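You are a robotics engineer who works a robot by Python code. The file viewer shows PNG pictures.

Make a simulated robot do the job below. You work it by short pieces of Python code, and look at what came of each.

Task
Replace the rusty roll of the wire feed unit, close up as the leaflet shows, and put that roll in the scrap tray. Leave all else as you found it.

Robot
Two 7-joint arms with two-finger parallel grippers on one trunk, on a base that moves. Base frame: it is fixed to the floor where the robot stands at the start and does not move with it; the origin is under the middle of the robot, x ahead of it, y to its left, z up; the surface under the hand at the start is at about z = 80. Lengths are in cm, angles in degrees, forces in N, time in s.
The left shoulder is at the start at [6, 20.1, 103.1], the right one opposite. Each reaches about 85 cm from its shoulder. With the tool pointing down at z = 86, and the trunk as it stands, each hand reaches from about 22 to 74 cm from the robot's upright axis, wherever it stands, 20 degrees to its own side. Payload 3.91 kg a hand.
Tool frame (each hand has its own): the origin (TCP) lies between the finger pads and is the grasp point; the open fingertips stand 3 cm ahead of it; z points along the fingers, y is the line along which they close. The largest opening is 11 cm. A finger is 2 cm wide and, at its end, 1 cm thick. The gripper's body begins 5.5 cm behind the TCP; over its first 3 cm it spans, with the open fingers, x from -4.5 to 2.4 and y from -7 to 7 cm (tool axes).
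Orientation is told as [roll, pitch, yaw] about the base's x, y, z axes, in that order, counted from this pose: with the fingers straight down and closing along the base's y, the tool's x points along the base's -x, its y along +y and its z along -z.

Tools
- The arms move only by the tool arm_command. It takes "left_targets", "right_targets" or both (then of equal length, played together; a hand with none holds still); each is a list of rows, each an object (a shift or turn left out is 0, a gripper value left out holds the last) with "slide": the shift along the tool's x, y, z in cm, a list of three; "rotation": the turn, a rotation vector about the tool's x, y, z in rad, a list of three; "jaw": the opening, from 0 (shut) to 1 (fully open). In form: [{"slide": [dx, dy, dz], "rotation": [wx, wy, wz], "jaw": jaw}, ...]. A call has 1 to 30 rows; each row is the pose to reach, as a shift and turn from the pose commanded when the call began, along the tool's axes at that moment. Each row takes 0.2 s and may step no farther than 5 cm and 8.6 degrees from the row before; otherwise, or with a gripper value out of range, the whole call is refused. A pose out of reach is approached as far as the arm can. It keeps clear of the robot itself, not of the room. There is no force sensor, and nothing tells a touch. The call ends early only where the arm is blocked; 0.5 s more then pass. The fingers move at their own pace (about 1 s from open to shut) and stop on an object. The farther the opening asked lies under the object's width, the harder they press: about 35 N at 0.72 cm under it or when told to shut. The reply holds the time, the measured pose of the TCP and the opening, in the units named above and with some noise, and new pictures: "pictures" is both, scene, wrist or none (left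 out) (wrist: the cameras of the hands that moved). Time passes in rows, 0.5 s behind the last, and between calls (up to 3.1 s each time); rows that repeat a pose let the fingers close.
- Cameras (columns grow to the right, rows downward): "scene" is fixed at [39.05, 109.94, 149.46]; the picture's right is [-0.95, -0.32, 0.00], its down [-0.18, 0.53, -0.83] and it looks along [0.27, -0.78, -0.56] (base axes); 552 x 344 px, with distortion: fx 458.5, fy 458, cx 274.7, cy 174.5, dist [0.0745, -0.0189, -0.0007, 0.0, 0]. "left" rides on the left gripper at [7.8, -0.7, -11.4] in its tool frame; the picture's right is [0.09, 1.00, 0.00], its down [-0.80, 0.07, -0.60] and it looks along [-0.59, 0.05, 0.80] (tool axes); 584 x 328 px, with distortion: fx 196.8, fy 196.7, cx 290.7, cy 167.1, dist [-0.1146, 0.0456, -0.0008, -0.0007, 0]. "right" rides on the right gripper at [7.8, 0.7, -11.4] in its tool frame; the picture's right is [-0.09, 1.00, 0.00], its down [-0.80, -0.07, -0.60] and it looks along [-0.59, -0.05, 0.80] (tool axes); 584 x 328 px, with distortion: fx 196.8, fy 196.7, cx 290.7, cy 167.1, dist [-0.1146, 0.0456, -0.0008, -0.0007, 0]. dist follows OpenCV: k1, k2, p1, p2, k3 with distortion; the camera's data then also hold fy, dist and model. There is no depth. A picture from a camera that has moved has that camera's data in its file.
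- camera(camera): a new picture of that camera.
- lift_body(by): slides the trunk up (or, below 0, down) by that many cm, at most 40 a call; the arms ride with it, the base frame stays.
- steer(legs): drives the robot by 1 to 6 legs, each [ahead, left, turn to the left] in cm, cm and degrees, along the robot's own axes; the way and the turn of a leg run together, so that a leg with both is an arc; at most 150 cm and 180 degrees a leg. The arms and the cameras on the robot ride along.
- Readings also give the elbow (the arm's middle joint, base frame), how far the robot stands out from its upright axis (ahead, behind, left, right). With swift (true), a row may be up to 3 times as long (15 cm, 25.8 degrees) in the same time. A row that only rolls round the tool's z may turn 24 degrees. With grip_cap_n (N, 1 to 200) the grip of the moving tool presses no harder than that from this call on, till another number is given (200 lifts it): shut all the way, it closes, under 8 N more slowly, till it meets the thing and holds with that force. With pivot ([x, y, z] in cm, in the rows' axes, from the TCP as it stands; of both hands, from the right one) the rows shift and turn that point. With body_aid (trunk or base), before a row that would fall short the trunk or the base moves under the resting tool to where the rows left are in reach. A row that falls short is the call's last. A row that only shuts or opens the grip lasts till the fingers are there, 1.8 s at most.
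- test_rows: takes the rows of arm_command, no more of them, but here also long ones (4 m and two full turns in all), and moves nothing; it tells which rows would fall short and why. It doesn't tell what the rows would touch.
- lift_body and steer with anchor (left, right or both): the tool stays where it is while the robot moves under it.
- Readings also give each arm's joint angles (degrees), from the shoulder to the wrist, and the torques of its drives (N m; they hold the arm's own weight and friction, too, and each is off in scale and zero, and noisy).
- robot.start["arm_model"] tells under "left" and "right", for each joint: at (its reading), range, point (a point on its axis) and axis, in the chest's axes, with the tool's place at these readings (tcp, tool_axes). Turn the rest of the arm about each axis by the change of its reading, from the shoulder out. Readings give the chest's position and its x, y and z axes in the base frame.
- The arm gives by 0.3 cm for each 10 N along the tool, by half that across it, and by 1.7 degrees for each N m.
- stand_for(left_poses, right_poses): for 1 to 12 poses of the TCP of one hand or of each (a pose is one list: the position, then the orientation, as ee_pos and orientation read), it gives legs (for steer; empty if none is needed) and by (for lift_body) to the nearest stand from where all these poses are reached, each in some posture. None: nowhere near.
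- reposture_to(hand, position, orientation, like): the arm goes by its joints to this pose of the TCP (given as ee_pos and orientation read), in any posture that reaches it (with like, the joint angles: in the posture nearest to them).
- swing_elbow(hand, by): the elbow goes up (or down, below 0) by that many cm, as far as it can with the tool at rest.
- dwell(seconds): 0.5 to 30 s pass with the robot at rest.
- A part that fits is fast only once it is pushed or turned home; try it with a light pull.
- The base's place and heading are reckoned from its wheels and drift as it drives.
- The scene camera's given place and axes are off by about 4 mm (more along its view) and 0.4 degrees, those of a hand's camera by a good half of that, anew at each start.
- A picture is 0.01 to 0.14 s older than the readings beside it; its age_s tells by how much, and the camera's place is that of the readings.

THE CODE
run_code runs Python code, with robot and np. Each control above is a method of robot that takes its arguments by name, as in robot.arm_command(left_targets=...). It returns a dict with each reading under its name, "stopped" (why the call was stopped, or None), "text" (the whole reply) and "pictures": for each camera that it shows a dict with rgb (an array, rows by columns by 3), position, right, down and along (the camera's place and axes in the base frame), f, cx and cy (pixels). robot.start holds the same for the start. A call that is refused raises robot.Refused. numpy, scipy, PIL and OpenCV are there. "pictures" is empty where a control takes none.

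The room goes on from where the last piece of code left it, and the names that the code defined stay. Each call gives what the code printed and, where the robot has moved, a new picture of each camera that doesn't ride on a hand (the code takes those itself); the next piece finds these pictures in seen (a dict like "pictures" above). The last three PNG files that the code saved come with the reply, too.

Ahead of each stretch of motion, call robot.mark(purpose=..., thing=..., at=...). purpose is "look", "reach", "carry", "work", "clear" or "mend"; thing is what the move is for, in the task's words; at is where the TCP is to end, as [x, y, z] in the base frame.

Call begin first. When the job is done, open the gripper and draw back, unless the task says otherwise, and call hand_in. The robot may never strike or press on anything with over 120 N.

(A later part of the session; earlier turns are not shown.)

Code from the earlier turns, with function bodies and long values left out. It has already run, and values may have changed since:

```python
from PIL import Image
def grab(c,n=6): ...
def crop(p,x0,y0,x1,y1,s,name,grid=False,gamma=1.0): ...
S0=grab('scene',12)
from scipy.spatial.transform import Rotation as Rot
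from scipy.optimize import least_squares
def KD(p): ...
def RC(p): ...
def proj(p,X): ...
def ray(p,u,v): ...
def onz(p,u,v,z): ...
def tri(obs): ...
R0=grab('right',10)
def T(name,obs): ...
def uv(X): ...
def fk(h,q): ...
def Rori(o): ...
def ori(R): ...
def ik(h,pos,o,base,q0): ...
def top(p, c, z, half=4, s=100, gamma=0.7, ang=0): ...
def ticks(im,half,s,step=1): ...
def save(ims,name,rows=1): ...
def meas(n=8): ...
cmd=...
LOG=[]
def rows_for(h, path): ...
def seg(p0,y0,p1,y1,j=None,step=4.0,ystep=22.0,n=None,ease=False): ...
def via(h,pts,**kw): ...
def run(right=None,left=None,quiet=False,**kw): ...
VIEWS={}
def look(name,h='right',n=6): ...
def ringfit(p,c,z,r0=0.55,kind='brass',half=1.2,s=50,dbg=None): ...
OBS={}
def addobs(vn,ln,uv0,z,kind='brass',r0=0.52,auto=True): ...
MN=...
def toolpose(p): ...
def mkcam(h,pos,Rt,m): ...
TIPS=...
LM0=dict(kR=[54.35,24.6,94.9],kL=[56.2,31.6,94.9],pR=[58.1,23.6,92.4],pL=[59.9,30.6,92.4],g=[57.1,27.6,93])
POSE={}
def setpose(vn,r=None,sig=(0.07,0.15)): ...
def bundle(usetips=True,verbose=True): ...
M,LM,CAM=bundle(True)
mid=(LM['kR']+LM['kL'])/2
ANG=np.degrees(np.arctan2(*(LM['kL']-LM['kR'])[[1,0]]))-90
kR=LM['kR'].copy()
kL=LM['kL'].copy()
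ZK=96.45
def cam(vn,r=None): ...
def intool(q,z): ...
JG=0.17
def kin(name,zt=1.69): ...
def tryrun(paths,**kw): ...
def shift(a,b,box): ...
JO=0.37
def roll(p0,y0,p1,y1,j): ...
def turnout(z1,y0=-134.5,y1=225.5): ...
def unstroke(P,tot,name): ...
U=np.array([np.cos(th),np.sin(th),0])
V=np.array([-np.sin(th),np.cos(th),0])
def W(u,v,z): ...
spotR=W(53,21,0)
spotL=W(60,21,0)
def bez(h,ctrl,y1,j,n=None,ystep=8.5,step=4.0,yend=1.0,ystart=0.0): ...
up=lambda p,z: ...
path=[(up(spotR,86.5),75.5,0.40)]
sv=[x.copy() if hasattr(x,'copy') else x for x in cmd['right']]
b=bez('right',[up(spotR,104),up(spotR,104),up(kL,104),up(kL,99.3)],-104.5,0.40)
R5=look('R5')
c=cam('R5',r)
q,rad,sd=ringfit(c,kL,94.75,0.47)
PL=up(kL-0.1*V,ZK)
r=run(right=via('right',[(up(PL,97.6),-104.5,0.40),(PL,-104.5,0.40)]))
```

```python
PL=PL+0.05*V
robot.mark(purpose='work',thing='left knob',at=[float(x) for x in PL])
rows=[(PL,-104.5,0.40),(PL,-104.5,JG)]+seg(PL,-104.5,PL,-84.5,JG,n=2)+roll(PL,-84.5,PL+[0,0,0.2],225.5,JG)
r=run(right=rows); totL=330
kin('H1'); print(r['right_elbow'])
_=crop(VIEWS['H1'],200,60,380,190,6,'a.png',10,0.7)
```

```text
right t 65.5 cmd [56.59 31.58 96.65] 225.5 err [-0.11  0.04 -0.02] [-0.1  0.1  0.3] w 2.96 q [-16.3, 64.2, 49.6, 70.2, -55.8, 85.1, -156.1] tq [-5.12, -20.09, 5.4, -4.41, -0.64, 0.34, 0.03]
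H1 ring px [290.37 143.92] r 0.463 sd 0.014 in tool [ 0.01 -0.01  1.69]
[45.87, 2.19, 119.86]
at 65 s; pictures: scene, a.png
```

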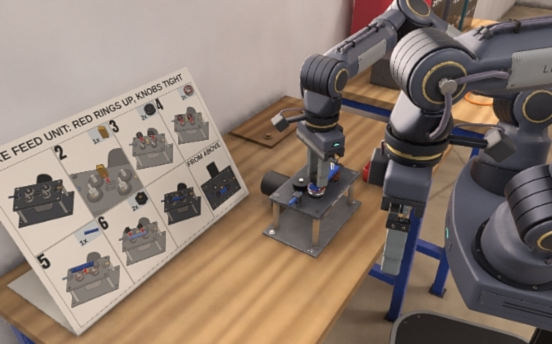

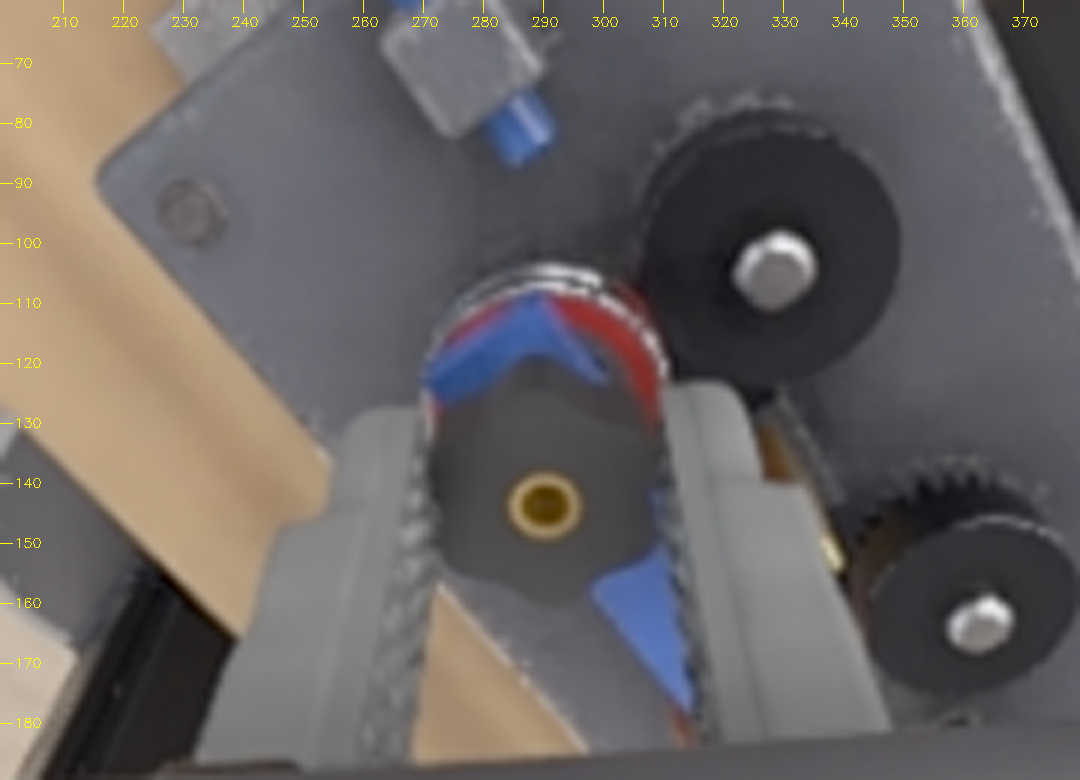

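```python
def unstroke(P,tot,name,y1=225.5):
    z1=P+[0,0,0.1*tot/360+0.02]; y=cmd['right'][2]
    r=run(right=[(z1,y,JG),(z1,y,JO)]+roll(z1,y,z1,-134.5,JO))
    assert not r['stopped'] and abs((r['right_orientation'][2]+134.5+180)%360-180)<2.5
    r=run(right=turnout(z1,-134.5,y1))
    assert not r['stopped']
    kin(name); return tot+y1+134.5,r
for i in range(3):
    totL,r=unstroke(PL,totL,f'H{2+i}'); dz=r['right_ee_pos'][2]-cmd['right'][0][2]; dz2=toolpose(VIEWS[f'H{2+i}'])[0][2]-cmd['right'][0][2]
    print(totL,round(dz,2),round(dz2,2))
    if (dz+dz2)/2>-0.1: break
_=crop(VIEWS[f'H{2+i}'],230,80,360,190,6,'a.png',10,0.7)
```

```text
right t 70.1 cmd [56.59 31.58 96.56] -134.5 err [0.04 0.06 0.04] [-0.1  0.4 -0.3] w 4.08 q [-54.6, 56.7, -25.2, 69.8, 5.6, 69.3, 170.0] tq [-4.79, -16.38, -0.77, -5.46, 0.09, 0.15, 0.12]
right t 74.5 cmd [56.59 31.58 96.98] 225.5 err [ 0.04 -0.04 -0.24] [-0.1  0.2  0.1] w 2.98 q [-17.7, 62.6, 46.3, 70.4, -53.0, 83.5, -157.0] tq [-5.42, -23.77, 6.27, -5.66, -0.77, 0.31, 0.02]
H2 ring px [290.28 143.6 ] r 0.463 sd 0.015 in tool [ 0.04 -0.01  1.69]
690.0 -0.24 -0.32
right t 78.9 cmd [56.59 31.58 96.66] -134.5 err [0.06 0.07 0.03] [-0.3 -0.1 -0.6] w 4.07 q [-55.5, 56.9, -26.8, 70.0, 6.7, 69.0, 169.5] tq [-4.74, -17.28, -0.85, -5.18, 0.04, -0.03, 0.09]
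right t 83.1 cmd [56.59 31.58 97.08] 225.5 err [ 0.08  0.2  -0.26] [-0.1 -0.1  0. ] w 2.98 q [-17.9, 62.5, 45.9, 70.2, -52.8, 83.3, -157.1] tq [-4.59, -22.97, 5.43, -4.92, -0.7, 1.27, 0.04]
H3 ring px [290.56 145.48] r 0.465 sd 0.013 in tool [-0.13 -0.    1.69]
1050.0 -0.26 -0.33
right t 87.4 cmd [56.59 31.58 96.76] -134.5 err [-0.   -0.03  0.06] [-0.1  0.2 -0.2] w 4.07 q [-55.7, 57.1, -27.5, 69.9, 7.5, 69.4, 168.7] tq [-5.0, -17.03, -0.51, -5.82, 0.14, 0.1, 0.05]
right t 91.7 cmd [56.59 31.58 97.18] 225.5 err [ 0.01  0.13 -0.21] [ 0.  -0.1  0.1] w 2.98 q [-18.6, 61.7, 44.5, 70.2, -51.5, 82.7, -157.7] tq [-5.03, -23.4, 5.71, -4.51, -0.48, 0.95, 0.05]
H4 ring px [290.54 144.9 ] r 0.458 sd 0.014 in tool [-0.08 -0.    1.69]
1410.0 -0.21 -0.16
at 92 s; pictures: scene, a.png
```

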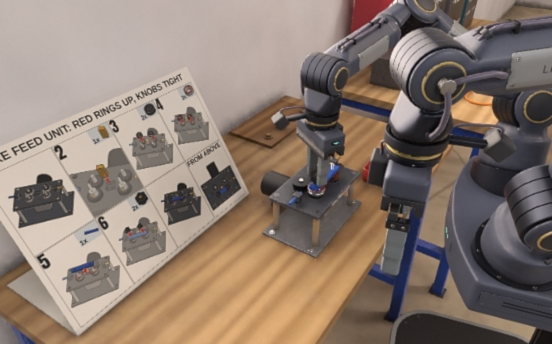

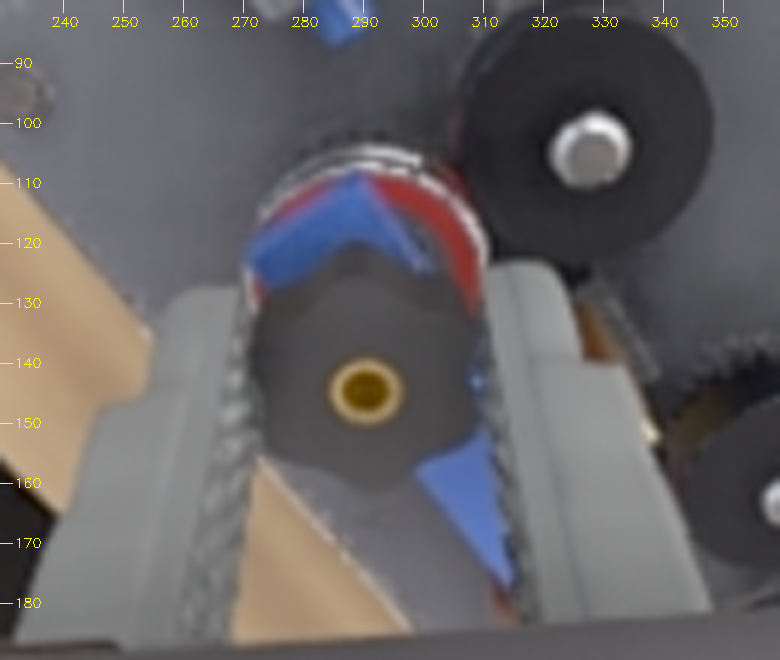

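```python
totL,r=unstroke(PL,totL,'H5',75.5); print(totL, toolpose(VIEWS['H5'])[0]-cmd['right'][0])
_=crop(VIEWS['H5'],200,40,380,190,6,'a.png',10,0.7)
```

```text
right t 96.1 cmd [56.59 31.58 96.86] -134.5 err [ 0.22 -0.05  0.16] [ 0.1 -0.1 -0.3] w 4.09 q [-56.9, 57.1, -29.5, 69.9, 9.1, 69.5, 167.8] tq [-4.49, -16.45, -0.65, -5.42, -0.07, 0.15, 0.03]
right t 99.2 cmd [56.59 31.58 97.28] 75.5 err [0.13 0.08 0.15] [-0.2  0.4 -0.3] w 2.96 q [-32.7, 54.9, 16.0, 69.1, -28.4, 74.3, -19.6] tq [-4.56, -18.2, 2.23, -5.27, -0.31, 0.08, 0.06]
H5 ring px [290.55 144.2 ] r 0.451 sd 0.013 in tool [-0.02  0.    1.69]
1620.0 [0.18 0.19 0.02]
at 99 s; pictures: scene, a.png
```

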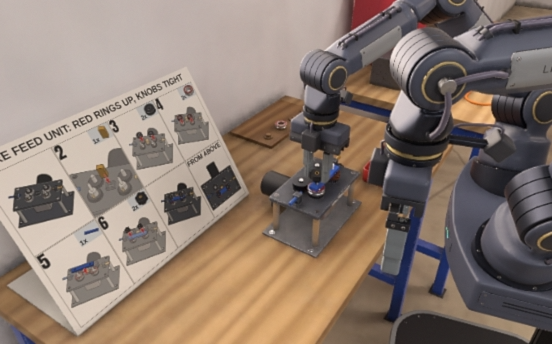

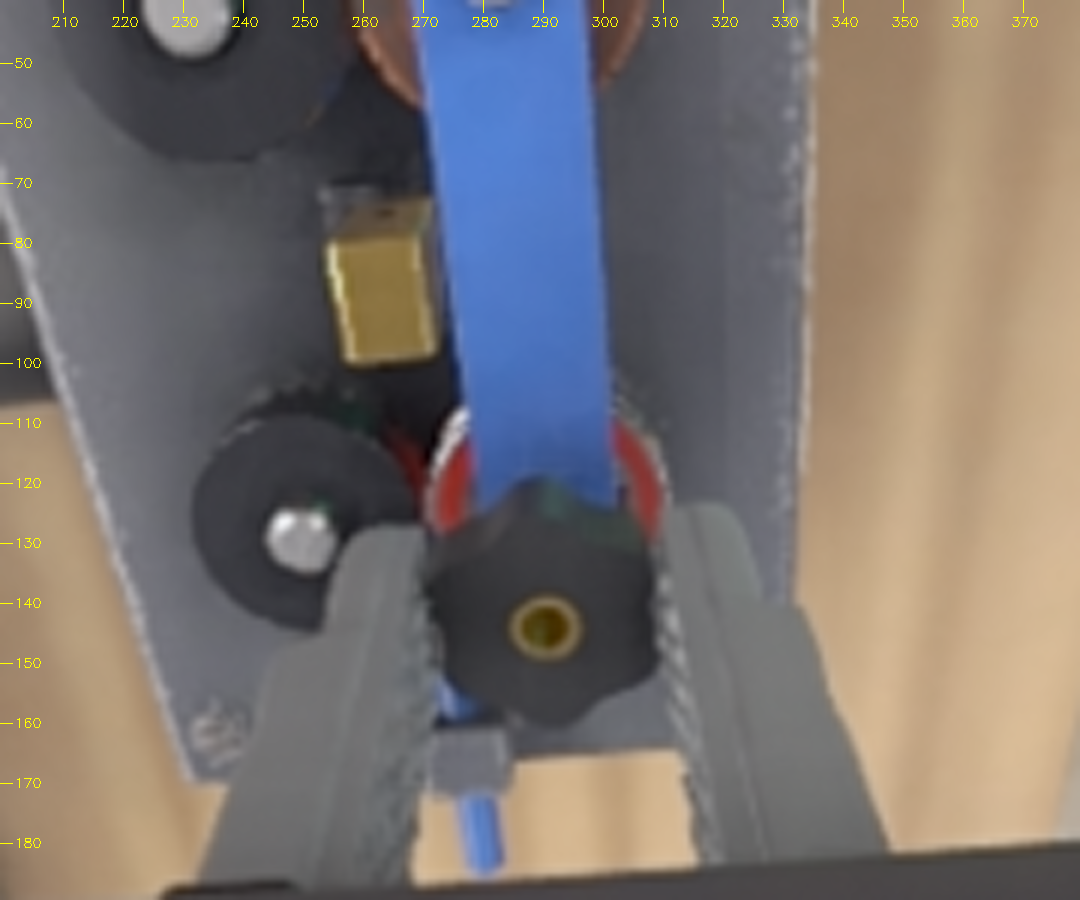

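```python
robot.mark(purpose='carry',thing='left knob',at=[float(spotL[0]),float(spotL[1]),83.7])
def plan(h,start,fn):
    sv=list(cmd[h]); cmd[h]=[np.array(start[0],float),None,start[1]]; out=fn(); cmd[h]=sv; return out
a=[(up(PL,98.2),75.5,JG),(up(PL,99.8),75.5,JG)]
b=plan('right',(a[-1][0],75.5),lambda:bez('right',[up(PL,103),up(spotL,104),up(spotL,102),up(spotL,86.5)],75.5,JG,step=3.8))
c_=[(up(spotL,84.8),75.5,JG),(up(spotL,84.0),75.5,JG),(up(spotL,83.6),75.5,JG)]
print([tuple(uv(p[0]).round(1).tolist()) for p in b])
pr=a+b+c_
l0=cmd['left'][0]; tgtL=up(mid+8*V-2*U,106)
pl=[(l0,0,None)]*3+seg(l0,0,tgtL,ANG,None,n=len(pr)-4)
r=run(right=pr,left=pl)
kin('H6'); L3=look('L3','left'); print(toolpose(VIEWS['H6'])[0])
_=crop(L3,120,20,400,200,6,'a.png',10,0.7)
_=crop(VIEWS['H6'],100,40,460,200,4,'b.png',20,0.8)
rL3=r
```

```text
[(48.2, 42.2, 101.4), (49.9, 39.2, 102.0), (51.6, 36.0, 102.3), (53.4, 32.9, 102.4), (55.1, 29.8, 102.1), (56.8, 26.7, 101.4), (58.4, 23.9, 99.9), (59.4, 22.0, 97.1), (59.9, 21.2, 93.6), (60.0, 21.0, 90.1), (60.0, 21.0, 86.5)]
right t 103.4 cmd [63.36  5.12 83.6 ] 75.5 err [-0.   -0.11  0.2 ] [-0.1  0.1 -0.3] w 2.96 q [-1.1, 49.8, 9.0, 87.2, -35.1, 51.7, -43.8] tq [-5.92, -15.09, 2.7, -3.06, 0.11, -0.14, 0.1]
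left t 103.4 cmd [ 55.79  36.41 106.  ] -14.7 err [-0.25 -0.14  0.16] [-0.2  0.1 -0.2] w 10.99 q [-5.8, 19.7, 13.3, 90.9, -23.9, 77.6, 10.6] tq [-3.38, -12.28, 2.48, -5.06, -0.02, 0.02, 0.01]
H6 ring px [290.49 144.26] r 0.444 sd 0.012 in tool [-0.02 -0.    1.69]
[63.43  5.04 83.73]
at 103 s; pictures: scene, a.png, b.png
```

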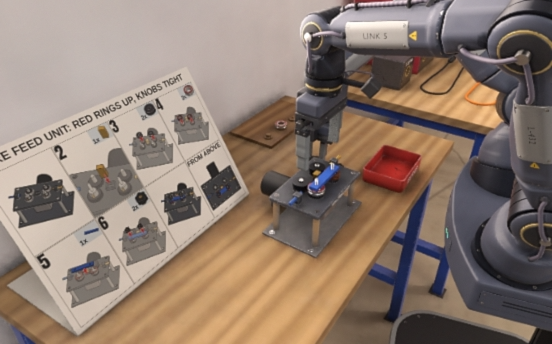

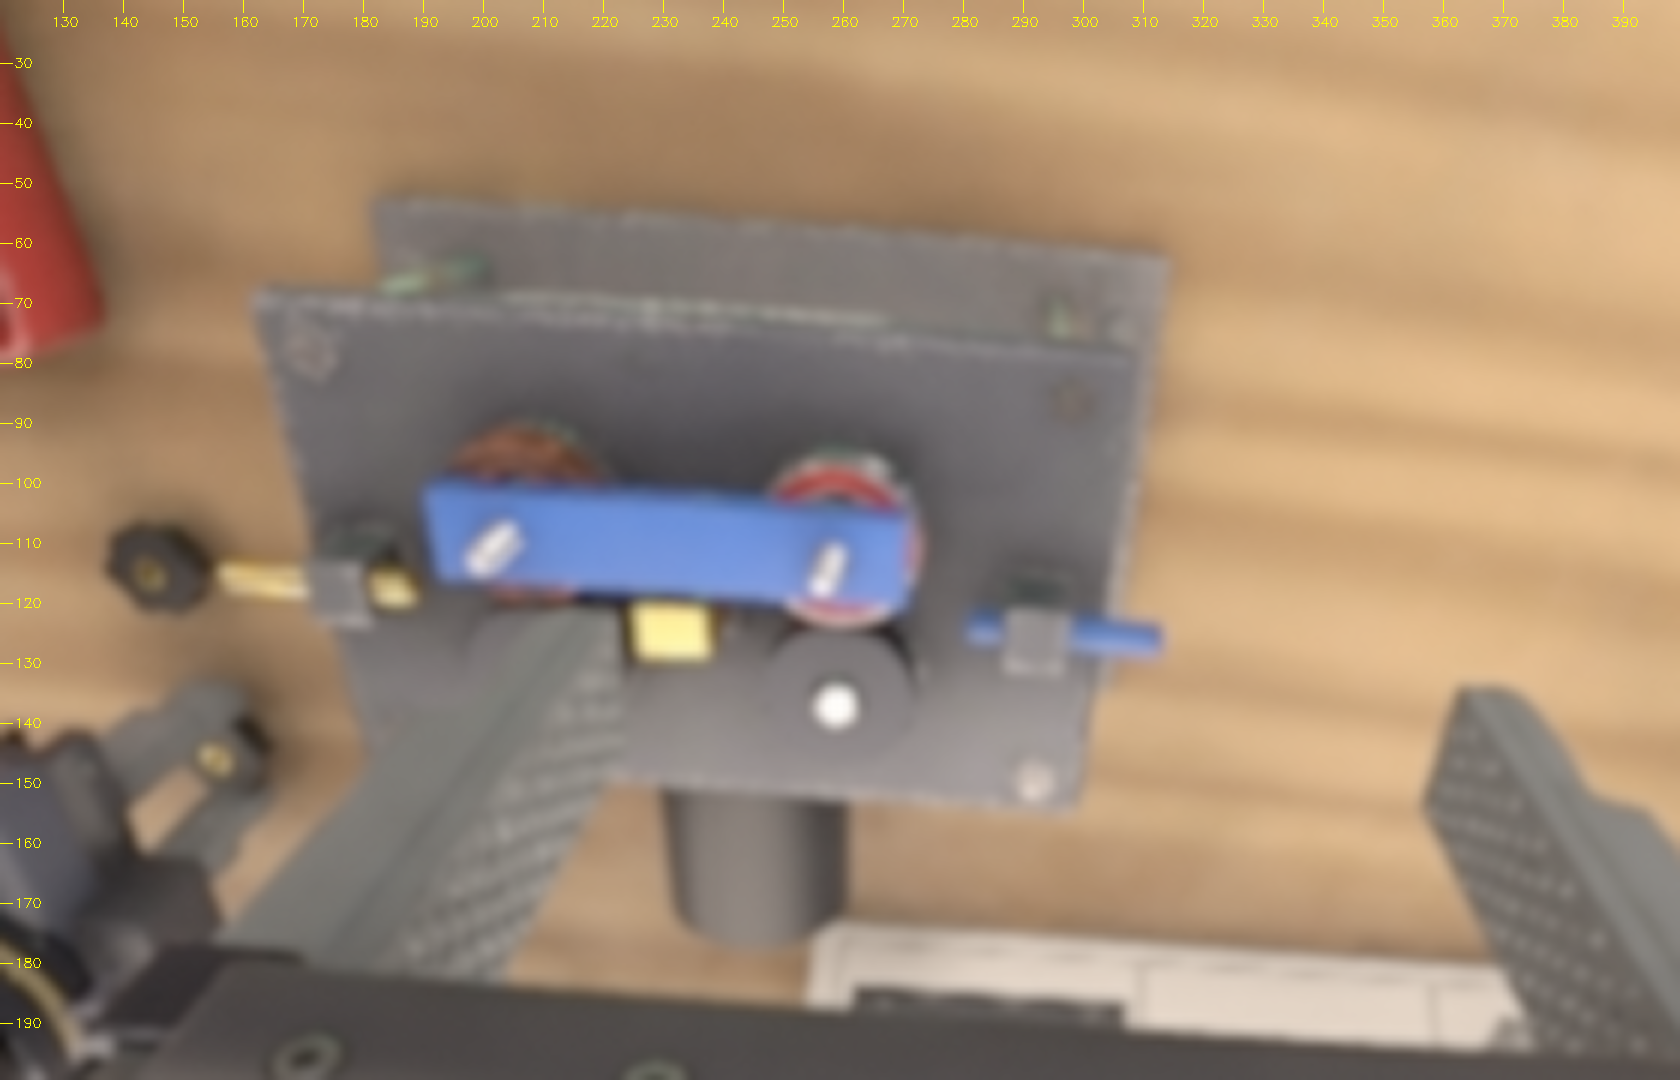

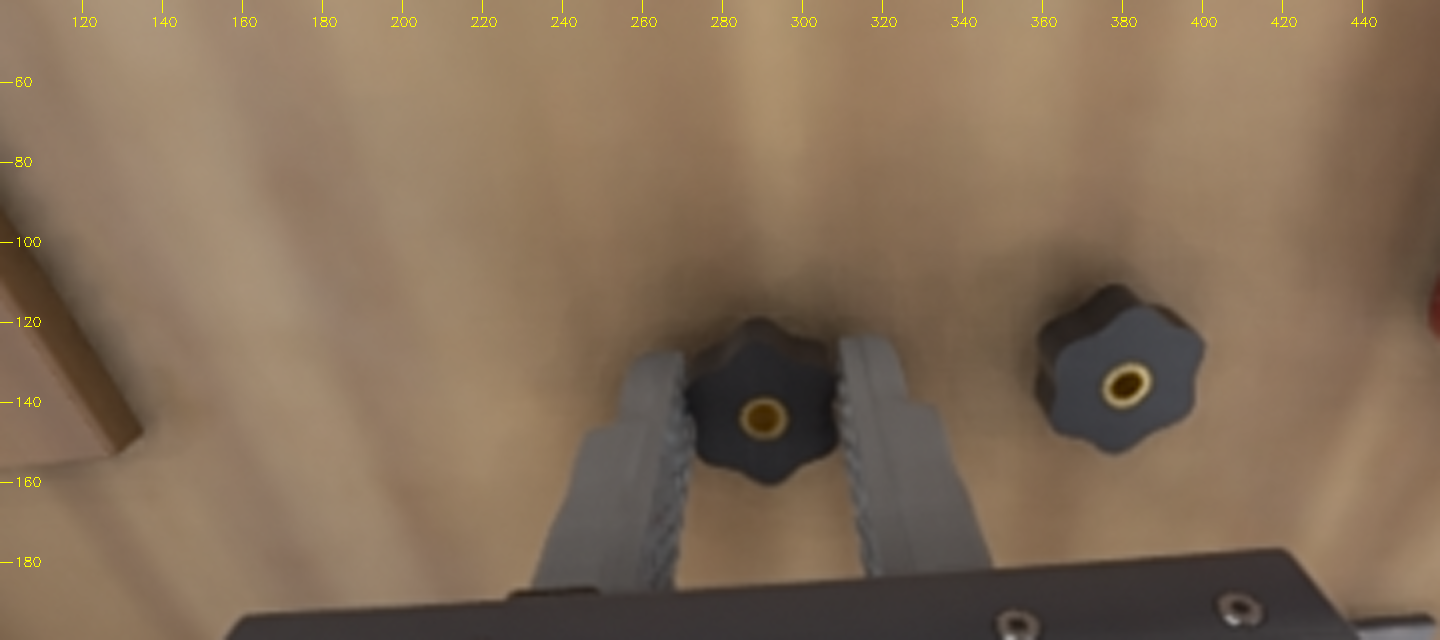

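```python
robot.mark(purpose='clear',thing='left knob',at=[float(spotL[0]),float(spotL[1]),88.0])
r=run(right=[(up(spotL,83.65),75.5,JG),(up(spotL,83.65),75.5,0.40)])
kin('H7'); rH7=r
cmd['left'][0]=cmd['left'][0]+np.array([-0.2,-0.12,0.1])
robot.mark(purpose='reach',thing='blue bar',at=[float(mid[0]),float(mid[1]),95.3])
waitR=W(55,17,99)
pr=[(up(spotL,86.8),75.5,0.40)]+plan('right',(up(spotL,86.8),75.5),lambda:bez('right',[up(spotL,94),waitR],33.0,0.43))
pl=bez('left',[up(mid,104),up(mid,98.6)],ANG,1.0,n=len(pr))
r=run(right=pr,left=pl); rL4=r
L4=look('L4','left',8); RW=look('RW')
_=crop(L4,180,60,400,190,7,'a.png',5,0.7)
_=crop(RW,0,0,584,220,3,'b.png',20,0.8)
```

```text
right t 104.4 cmd [63.36  5.12 83.65] 75.5 err [-0.04 -0.01  0.01] [-0.1  0.3 -0.3] w 4.39 q [-1.0, 49.9, 9.0, 87.3, -35.1, 51.7, -43.9] tq [-6.04, -17.17, 2.79, -3.08, 0.02, 0.1, 0.11]
H7 ring px [290.55 144.98] r 0.452 sd 0.012 in tool [-0.09 -0.    1.69]
right t 106.2 cmd [57.51  2.52 99.  ] 33.0 err [-0.12 -0.24 -0.2 ] [-0.2 -0.1 -0.4] w 4.67 q [-8.7, 25.8, 3.8, 95.2, -23.6, 65.2, -9.2] tq [-4.47, -11.94, 2.41, -4.8, 0.05, 0.21, 0.05]
left t 106.2 cmd [55.7  28.17 98.6 ] -14.7 err [-0.04 -0.12  0.15] [-0.2  0.1  0.1] w 10.99 q [-13.1, 30.7, 13.2, 95.2, -27.2, 66.2, 23.8] tq [-3.55, -14.74, 2.67, -4.46, 0.05, -0.02, -0.04]
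at 106 s; pictures: scene, a.png, b.png
```

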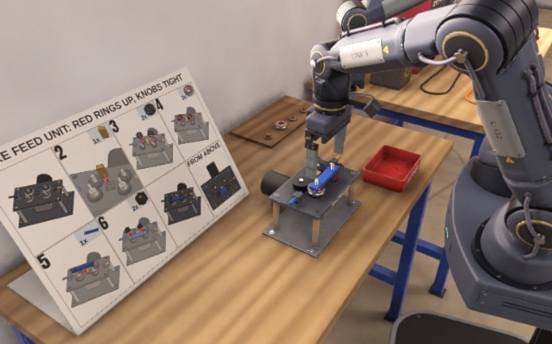

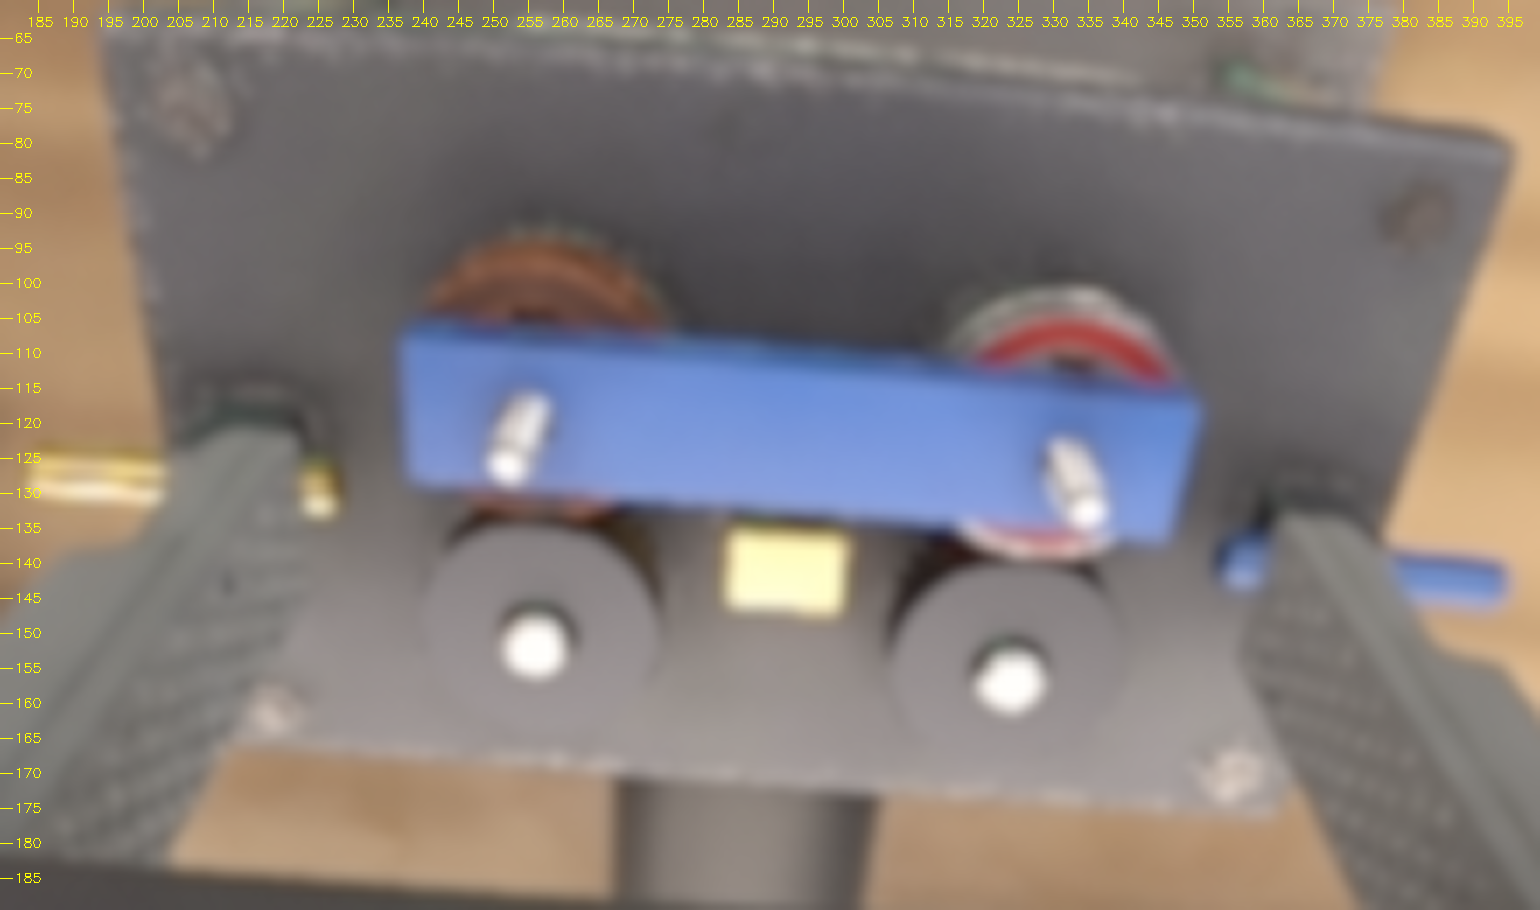

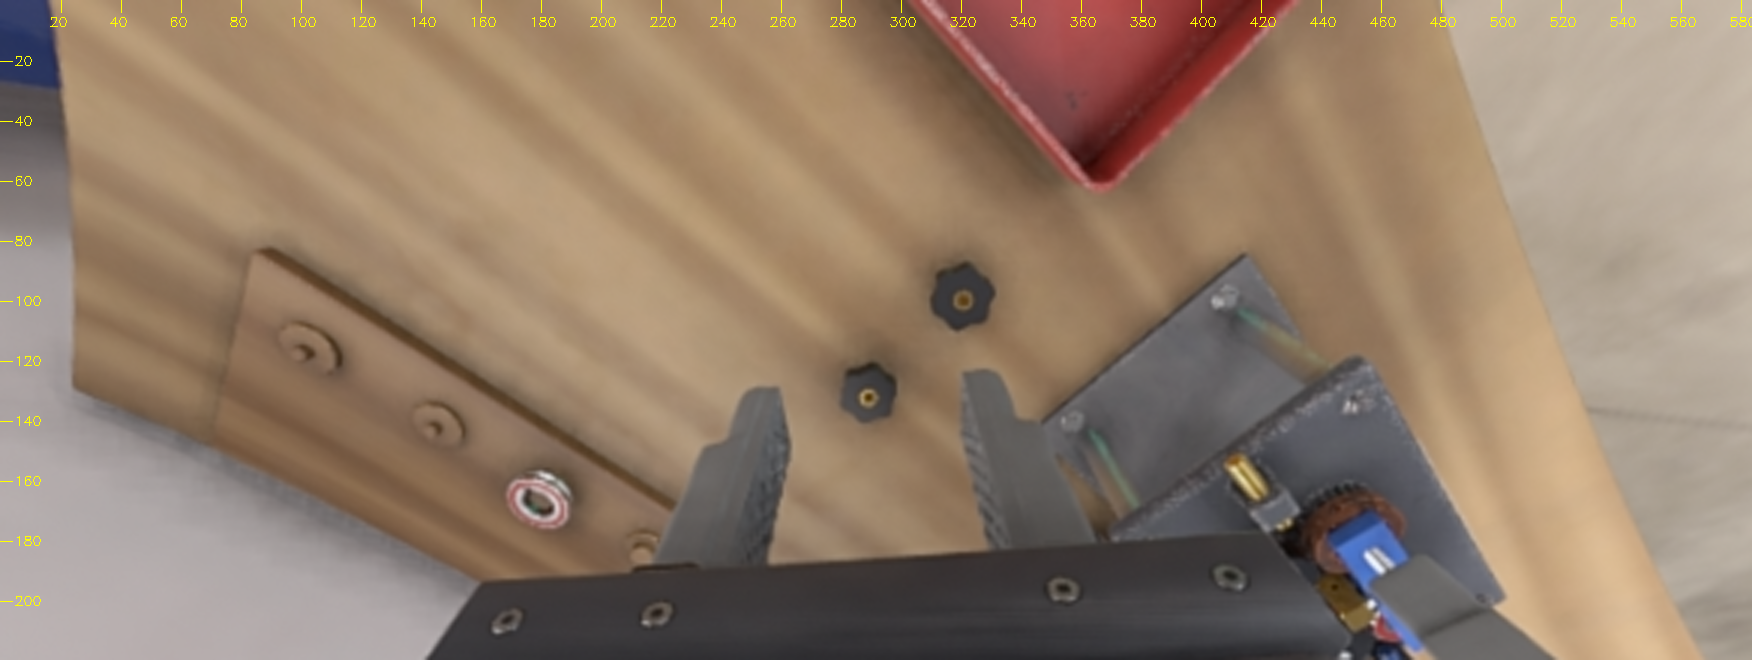

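```python
_=crop(RW,425,150,500,215,16,'a.png',5,0.7)
_=crop(RW,160,148,200,184,24,'b.png',5,0.9)
_=crop(VIEWS['H0'],260,95,325,135,16,'c.png',5,0.8)
```

```text
at 106 s; pictures: a.png, b.png, c.png
```

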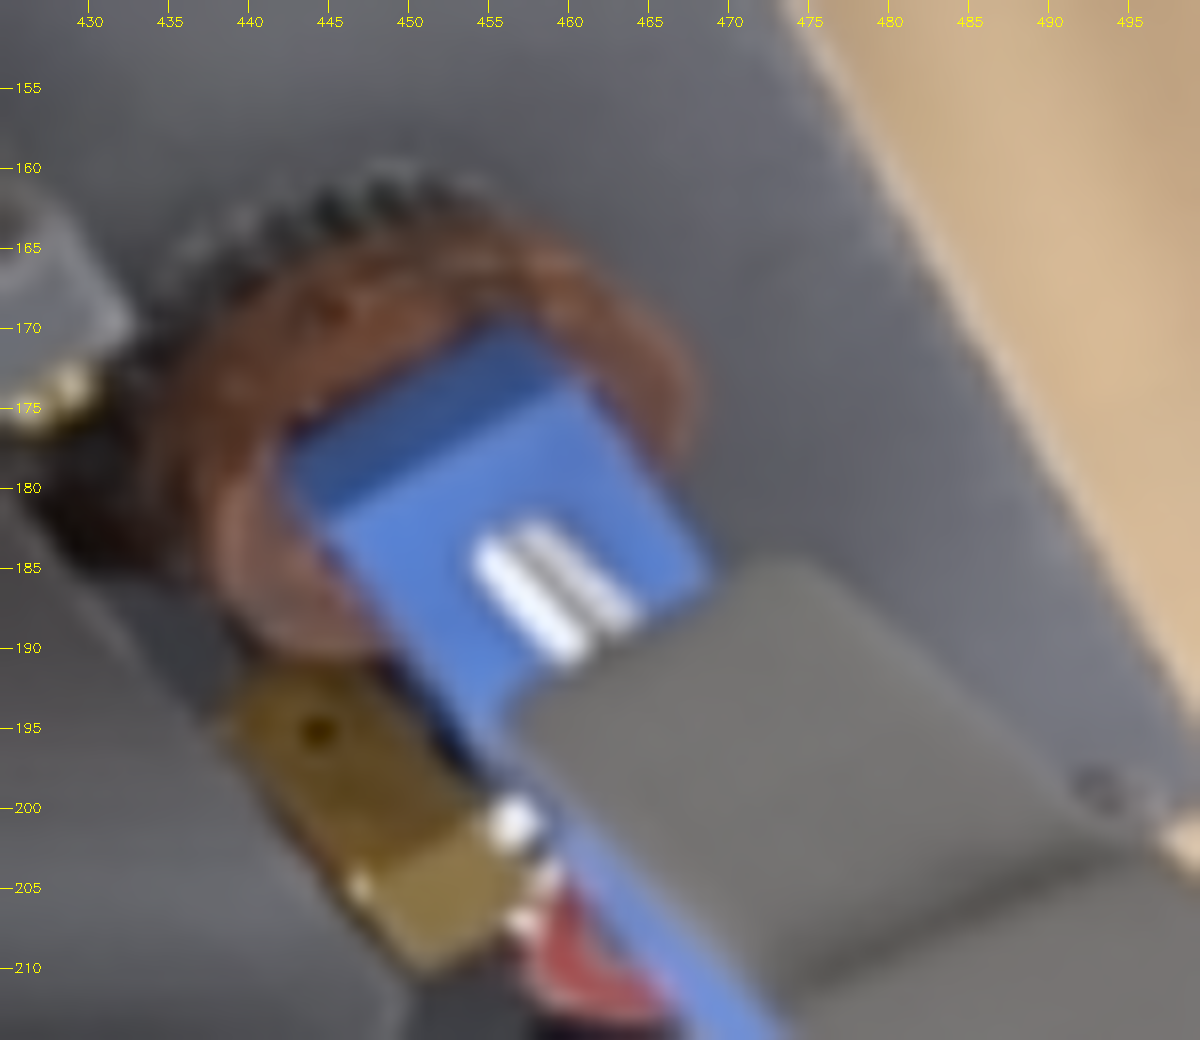

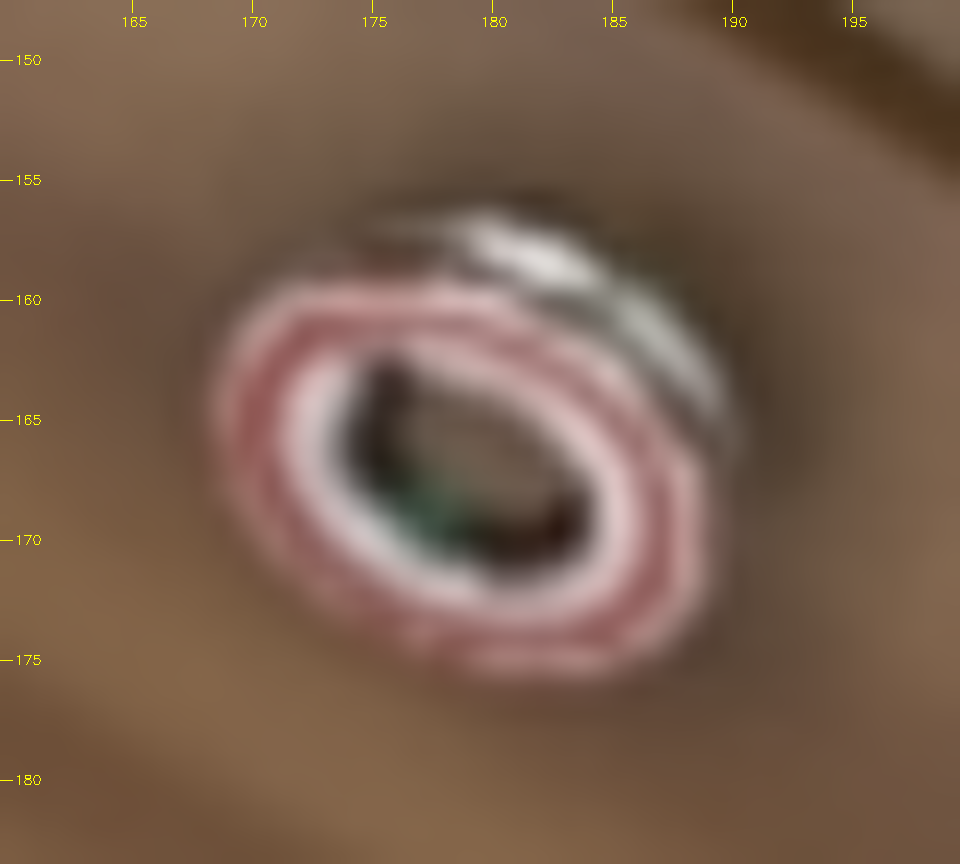

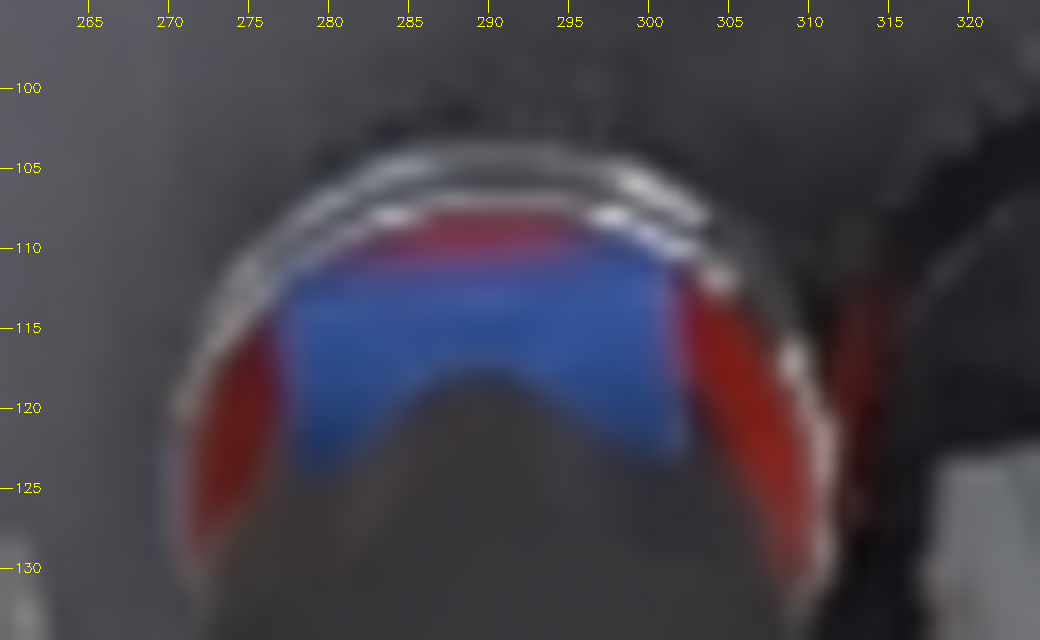

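```python
def man(vn,**k):
    for ln,q in k.items(): OBS[(vn,ln)]=np.array(q,float)
man('L3',pL=(258.7,137.3),g=(231.3,124.9),sR=(199.5,113.3),sL=(256.5,116.6),bFR=(190.3,100.9),bFL=(270.8,106),bBR=(192.8,116),bBL=(270.3,121.3))
man('L4',pR=(255.8,152.5),pL=(323.8,157.2),g=(291.8,141.4),sR=(252,126.2),sL=(334.8,132.6),bFR=(236.7,107.7),bFL=(351,117),bBR=(238,128.7),bBL=(346.5,137.3))
man('RW',bFR=(460.5,173.3),bBR=(445,182.2),g=(452.7,205.2))
man('G10',bBR=(307.7,115.2),pR=(313.4,83.4),g=(272,76.5))
man('G2',pR=(311,89.2),pL=(221.3,45.7),g=(259,94),kL=(198,106.5))
man('H5',pL=(249.4,129.6),g=(263.7,89.3))
man('R5',pL=(328.8,115.2),g=(311,150.8),kL=(290.36,129.3))
man('L1',kR=(64,123),kL=(115.2,137),pR=(85.8,136.6),pL=(128,148.3))
del OBS[('G2','kL')]
LM0.update({k:v for k,v in LM.items()}); LM0.update(sR=up(kR,94.1),sL=up(kL,94.1),bFR=up(kR-U-1.6*V,92.7),bBR=up(kR+U-1.6*V,92.7),bFL=up(kL-U+1.6*V,92.7),bBL=up(kL+U+1.6*V,92.7))
def findr(vn):
    p=VIEWS[vn]
    for l in LOG[::-1]:
        if l[0]==p['hand'] and np.allclose(l[1],p['cmd'][0],atol=1e-6) and np.allclose(Rori(l[2]),p['cmd'][1],atol=1e-6): return l[3]
for vn in ['L3','L4','RW','G10','G2','H5','R5','R4','L1']: setpose(vn,findr(vn))
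TIPL=[((1,-1,11),(222,121)),((-1,-1,11),(224,143.3)),((1,1,11),(362.7,133.3)),((-1,1,11),(356.5,153.5))]
def mkcam(h,pos,Rt,m):
    t,Rm=MN[h]; Rc=(Rot.from_rotvec(m[3:6]).as_matrix()@Rm.T).T@Rt.T
    d=dict(R0); d.update(position=pos+Rt@(t+m[:3]),right=Rc[0],down=Rc[1],along=Rc[2]); return d
def bundle2(verbose=True):
    lns=sorted({l for v,l in OBS}); vns=sorted({v for v,l in OBS if VIEWS[v]['hand']!='scene'})
    def unpack(x):
        m={'right':x[:6],'left':x[6:12]}; s=x[12:18]; tp=x[18:21]; L=dict(zip(lns,x[21:21+3*len(lns)].reshape(-1,3))); D=dict(zip(vns,x[21+3*len(lns):].reshape(-1,6)))
        C={}
        for v in vns:
            a,b,_=POSE[v]; h=VIEWS[v]['hand']; C[v]=mkcam(h,a+D[v][:3],Rot.from_rotvec(D[v][3:]).as_matrix()@b,m[h]); C[v]['rgb']=VIEWS[v]['rgb']; C[v]['tcp']=a+D[v][:3]; C[v]['Rt']=Rot.from_rotvec(D[v][3:]).as_matrix()@b
        Rs=RC(S0)@Rot.from_rotvec(s[3:]).as_matrix().T; d=dict(S0); d.update(position=S0['position']+s[:3],right=Rs[0],down=Rs[1],along=Rs[2]); C['S0']=d
        return m,s,tp,L,D,C
    def f(x):
        m,s,tp,L,D,C=unpack(x); res=[s[:3]/0.5,np.degrees(s[3:])/0.4,(tp-[1,0.1,3])/[0.1,0.1,0.05]]
        for h in m: res+=[m[h][:3]/0.2,np.degrees(m[h][3:])/0.25]
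        for v in vns: res+=[D[v][:3]/POSE[v][2][0],np.degrees(D[v][3:])/POSE[v][2][1]]
        for (v,l),q in OBS.items(): res.append((proj(C[v],L[l])[0]-q)/(0.2 if l[0]=='k' and v[0]!='L' else 0.4))
        for h,TT in (('right',TIPS),('left',TIPL)):
            c=mkcam(h,np.zeros(3),np.eye(3),m[h])
            for (sx,sy,w),q in TT: res.append((proj(c,[sx*tp[0],sy*(w/2+tp[1]),tp[2]])[0]-q)/0.6)
        return np.concatenate(res)
    x0=np.r_[M,np.zeros(12),[1,0.1,3],np.concatenate([LM0[l] for l in lns]),np.zeros(6*len(vns))]
    s_=least_squares(f,x0,x_scale='jac',loss='soft_l1',f_scale=2,max_nfev=30); m,s,tp,L,D,C=unpack(s_.x)
    print('cost',round(s_.cost,1),{h:(m[h][:3].round(2),np.degrees(m[h][3:]).round(2)) for h in m},'tip',tp)
    for l in lns: print(' ',l,L[l],uv(L[l]))
    for v in vns: print(' ',v,C[v]['tcp'],ori(C[v]['Rt']).round(1),D[v][:3], 'vs cmd',(C[v]['tcp']-VIEWS[v]['cmd'][0]) if 'cmd' in VIEWS[v] else '')
    for (v,l),q in OBS.items():
        e=proj(C[v],L[l])[0]-q
        if np.abs(e).max()>0.8: print('  res',v,l,e)
    return m,L,C
MM,LM,CC=bundle2(); CAM.update(CC)
for k,q in (('bFR',(456.2,169)),('bBR',(441.7,177.8))):
    print(k,[ (z,(proj(CAM['RW'],up(LM[k],z))[0]-q).round(1).tolist()) for z in [91.7,91.9,92.1]])
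```

```text
cost 22.9 {'right': (array([-0.2 , -0.05, -0.1 ]), array([-0.12, -0.24, -0.05])), 'left': (array([-0.28, -0.05,  0.19]), array([ 0.21, -0.01,  0.02]))} tip [0.96 0.12 3.  ]
  bBL [57.93 33.03 92.95] [47.68 46.63 92.95]
  bBR [55.33 22.97 92.91] [47.71 36.23 92.91]
  bFL [55.99 33.52 92.72] [45.68 46.61 92.72]
  bFR [53.39 23.48 92.87] [45.7  36.24 92.87]
  g [57.48 27.74 93.03] [48.59 41.39 93.03]
  kL [56.56 31.67 94.85] [46.69 44.97 94.85]
  kR [54.75 24.75 94.88] [46.7  37.8  94.88]
  pL [60.26 30.73 92.43] [50.51 44.99 92.43]
  pR [58.42 23.82 92.49] [50.48 37.84 92.49]
  sL [56.52 31.73 94.29] [46.64 45.   94.29]
  sR [54.79 24.73 94.2 ] [46.74 37.8  94.2 ]
  G10 [ 54.81  24.7  100.84] [  -0.1   -0.1 -151.5] [-0.03  0.02  0.03] vs cmd [ 0.02 -0.01  0.04]
  G2 [54.68 24.77 96.55] [  -0.    -0.1 -164.2] [ 0.01 -0.05  0.03] vs cmd [-0.11  0.06 -0.1 ]
  H5 [56.69 31.71 97.34] [ 0.3  0.3 75.3] [-0.05 -0.01 -0.03] vs cmd [0.1  0.13 0.06]
  L1 [ 47.35  60.5  111.08] [-0.2  0.2  0.1] [-0.   -0.03  0.03] vs cmd [-0.05  0.2  -0.17]
  L3 [ 55.53  36.4  106.16] [ -0.1   0.  -14.8] [-0.01  0.03 -0.02] vs cmd [-0.26 -0.01  0.16]
  L4 [55.76 28.11 98.59] [ -0.2   0.  -14.7] [ 0.06  0.01 -0.  ] vs cmd [ 0.06 -0.06 -0.01]
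  R0 [ 37.71  -1.28 111.77] [-0.1  0.1 -0.1] [-0.03 -0.03 -0.16] vs cmd 
  R1 [ 48.13  18.33 111.95] [-0.   0.2  0. ] [0.01 0.03 0.01] vs cmd [ 0.03  0.05 -0.05]
  R2 [ 54.15  24.48 104.61] [ -0.2   0.  -44.8] [-0.02 -0.01  0.  ] vs cmd [-0.2  -0.07  0.11]
  R3 [ 54.28  24.41 100.37] [  -0.2   -0.3 -104.9] [-0.06 -0.01  0.02] vs cmd [-0.07 -0.14 -0.13]
  R4 [54.8  24.66 96.42] [  -0.1    0.  -104.5] [ 0.01 -0.02 -0.04] vs cmd [ 0.01 -0.04 -0.03]
  R5 [56.59 31.79 99.33] [   0.2   -0.2 -104.6] [ 0.09  0.03 -0.03] vs cmd [-0.02  0.16  0.03]
  RW [57.38  2.25 98.78] [-0.1 -0.1 32.7] [ 0.   -0.    0.01] vs cmd [-0.14 -0.27 -0.22]
  res S0 g [-0.7   1.03]
bFR [(91.7, [-1.9, -1.8]), (91.9, [-0.9, -0.8]), (92.1, [0.2, 0.1])]
bBR [(91.7, [-2.6, -1.4]), (91.9, [-1.7, -0.4]), (92.1, [-0.8, 0.6])]
at 106 s; pictures: none, as the robot has not moved
```

```python
M=MM['right']; ML=MM['left']
CT=mkcam('right',np.zeros(3),np.eye(3),M); CTL=mkcam('left',np.zeros(3),np.eye(3),ML)
bmid=(LM['bFR']+LM['bFL']+LM['bBR']+LM['bBL'])/4; print(uv(bmid),uv(CAM['L4']['tcp']))
PB=up(cmd['left'][0]+0.8*(bmid-CAM['L4']['tcp']),96.4)
r=run(left=[(PB,ANG,1.0)])
L5=look('L5','left',8); RW2=look('RW2')
def ttop(p,CTx,zt,half=6.5,s=80,c=(0,0),gamma=0.7):
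    F=np.diag([1.,-1,-1]); d=dict(CTx); d['rgb']=p['rgb']
    G=np.diag([-1.,1,-1])  # tool -> frame like the base at yaw 0
    d.update(position=G@CTx['position'],right=G@CTx['right'],down=G@CTx['down'],along=G@CTx['along'])
    return ticks(top(d,c,-zt,half,s,gamma),half,s),d
im,_=ttop(L5,CTL,96.4-92.88,7,100); Image.fromarray(im[400:1000]).save('a.png')
_=crop(L5,195,90,390,180,8,'b.png',5,0.7)
```

```text
[46.69 41.43 92.86] [46.82 41.31 98.59]
left t 106.7 cmd [55.62 28.28 96.4 ] -14.7 err [ 0.11 -0.13 -0.06] [-0.1  0.  -0.1] w 10.99 q [-12.5, 32.1, 12.5, 97.3, -28.2, 62.6, 24.4] tq [-3.85, -15.09, 2.45, -4.09, -0.08, -0.1, 0.05]
at 107 s; pictures: scene, a.png, b.png
```

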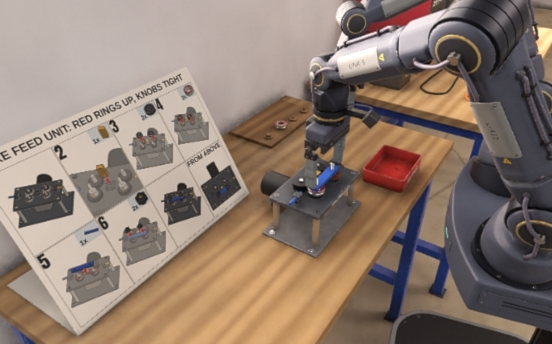

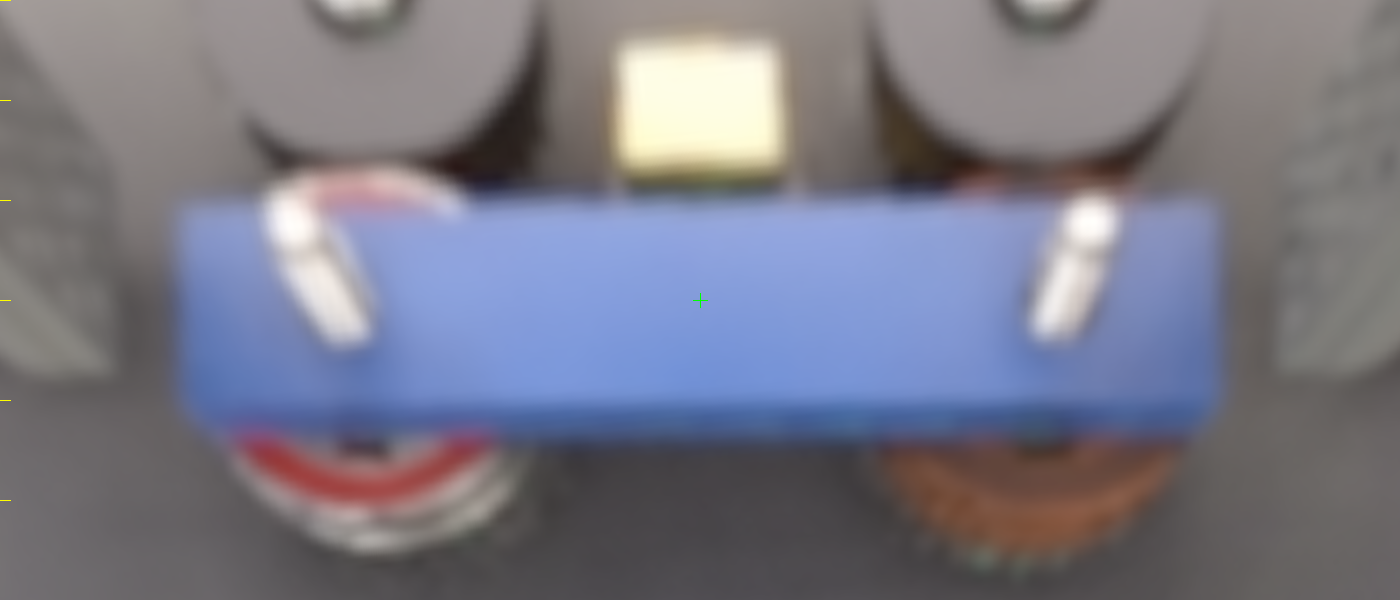

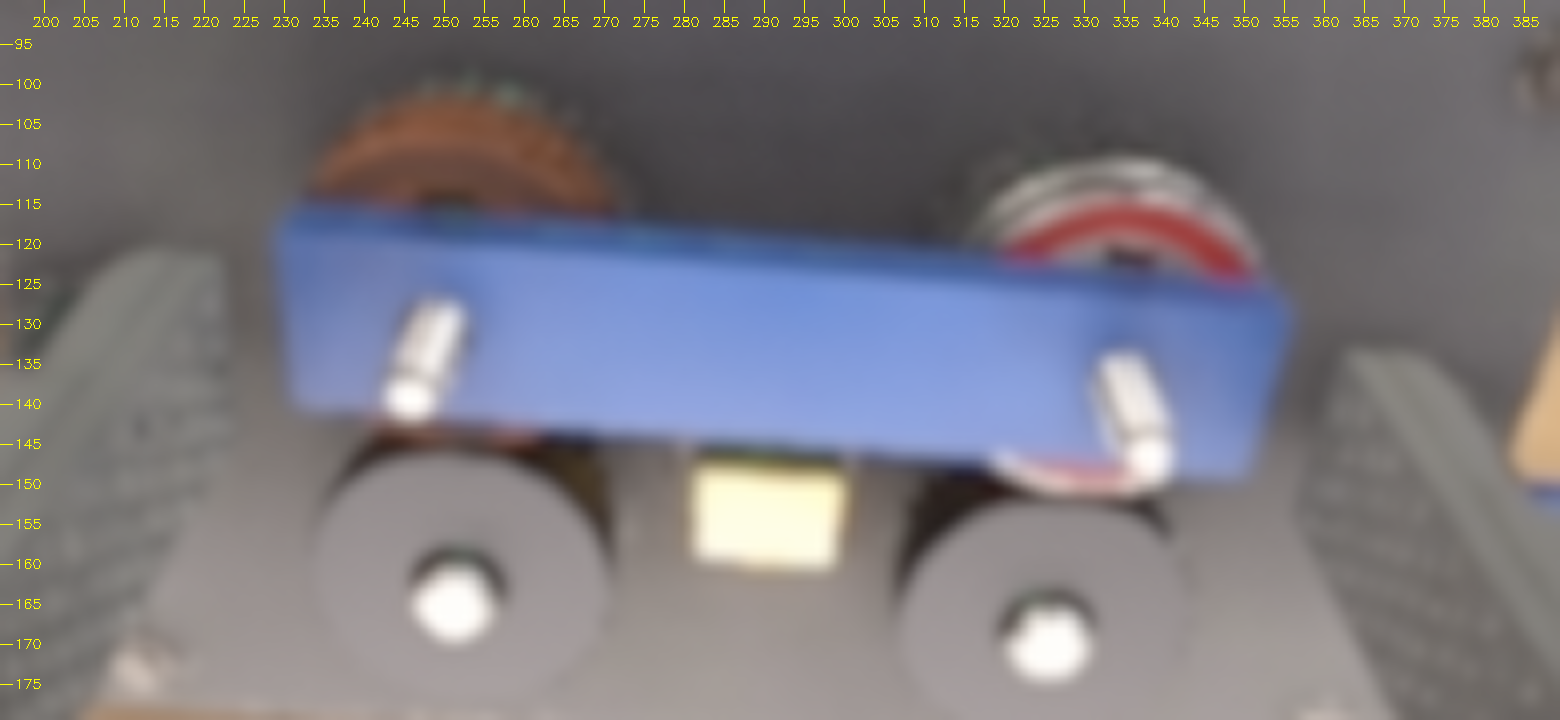

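```python
PB=up(PB,95.35); JB=0.85
r=run(left=[(PB,ANG,1.0)])
L6=look('L6','left',8)
r=run(left=[(PB,ANG,JB)]); rB=r
L7=look('L7','left',10); RW3=look('RW3')
print(toolpose(L6)[0],toolpose(L7)[0])
save([ttop(p,CTL,2.47,7,100)[0][400:1000] for p in [L6,L7]],'a.png',2)
_=crop(RW3,425,150,500,215,12,'b.png',5,0.7)
```

```text
left t 107.3 cmd [55.62 28.28 95.35] -14.7 err [ 0.13 -0.1   0.08] [-0.1  0.  -0.1] w 10.99 q [-12.4, 33.0, 12.0, 98.0, -28.7, 61.0, 24.8] tq [-4.25, -14.38, 2.49, -3.9, -0.06, -0.07, 0.04]
left t 108.0 cmd [55.62 28.28 95.35] -14.7 err [ 0.09 -0.1   0.04] [-0.1  0.  -0.1] w 10.3 q [-12.4, 33.1, 12.0, 98.0, -28.7, 61.0, 24.8] tq [-4.17, -14.24, 2.75, -4.38, -0.01, 0.04, 0.0]
[55.64 28.26 95.4 ] [55.61 28.27 95.35]
at 108 s; pictures: scene, a.png, b.png
```

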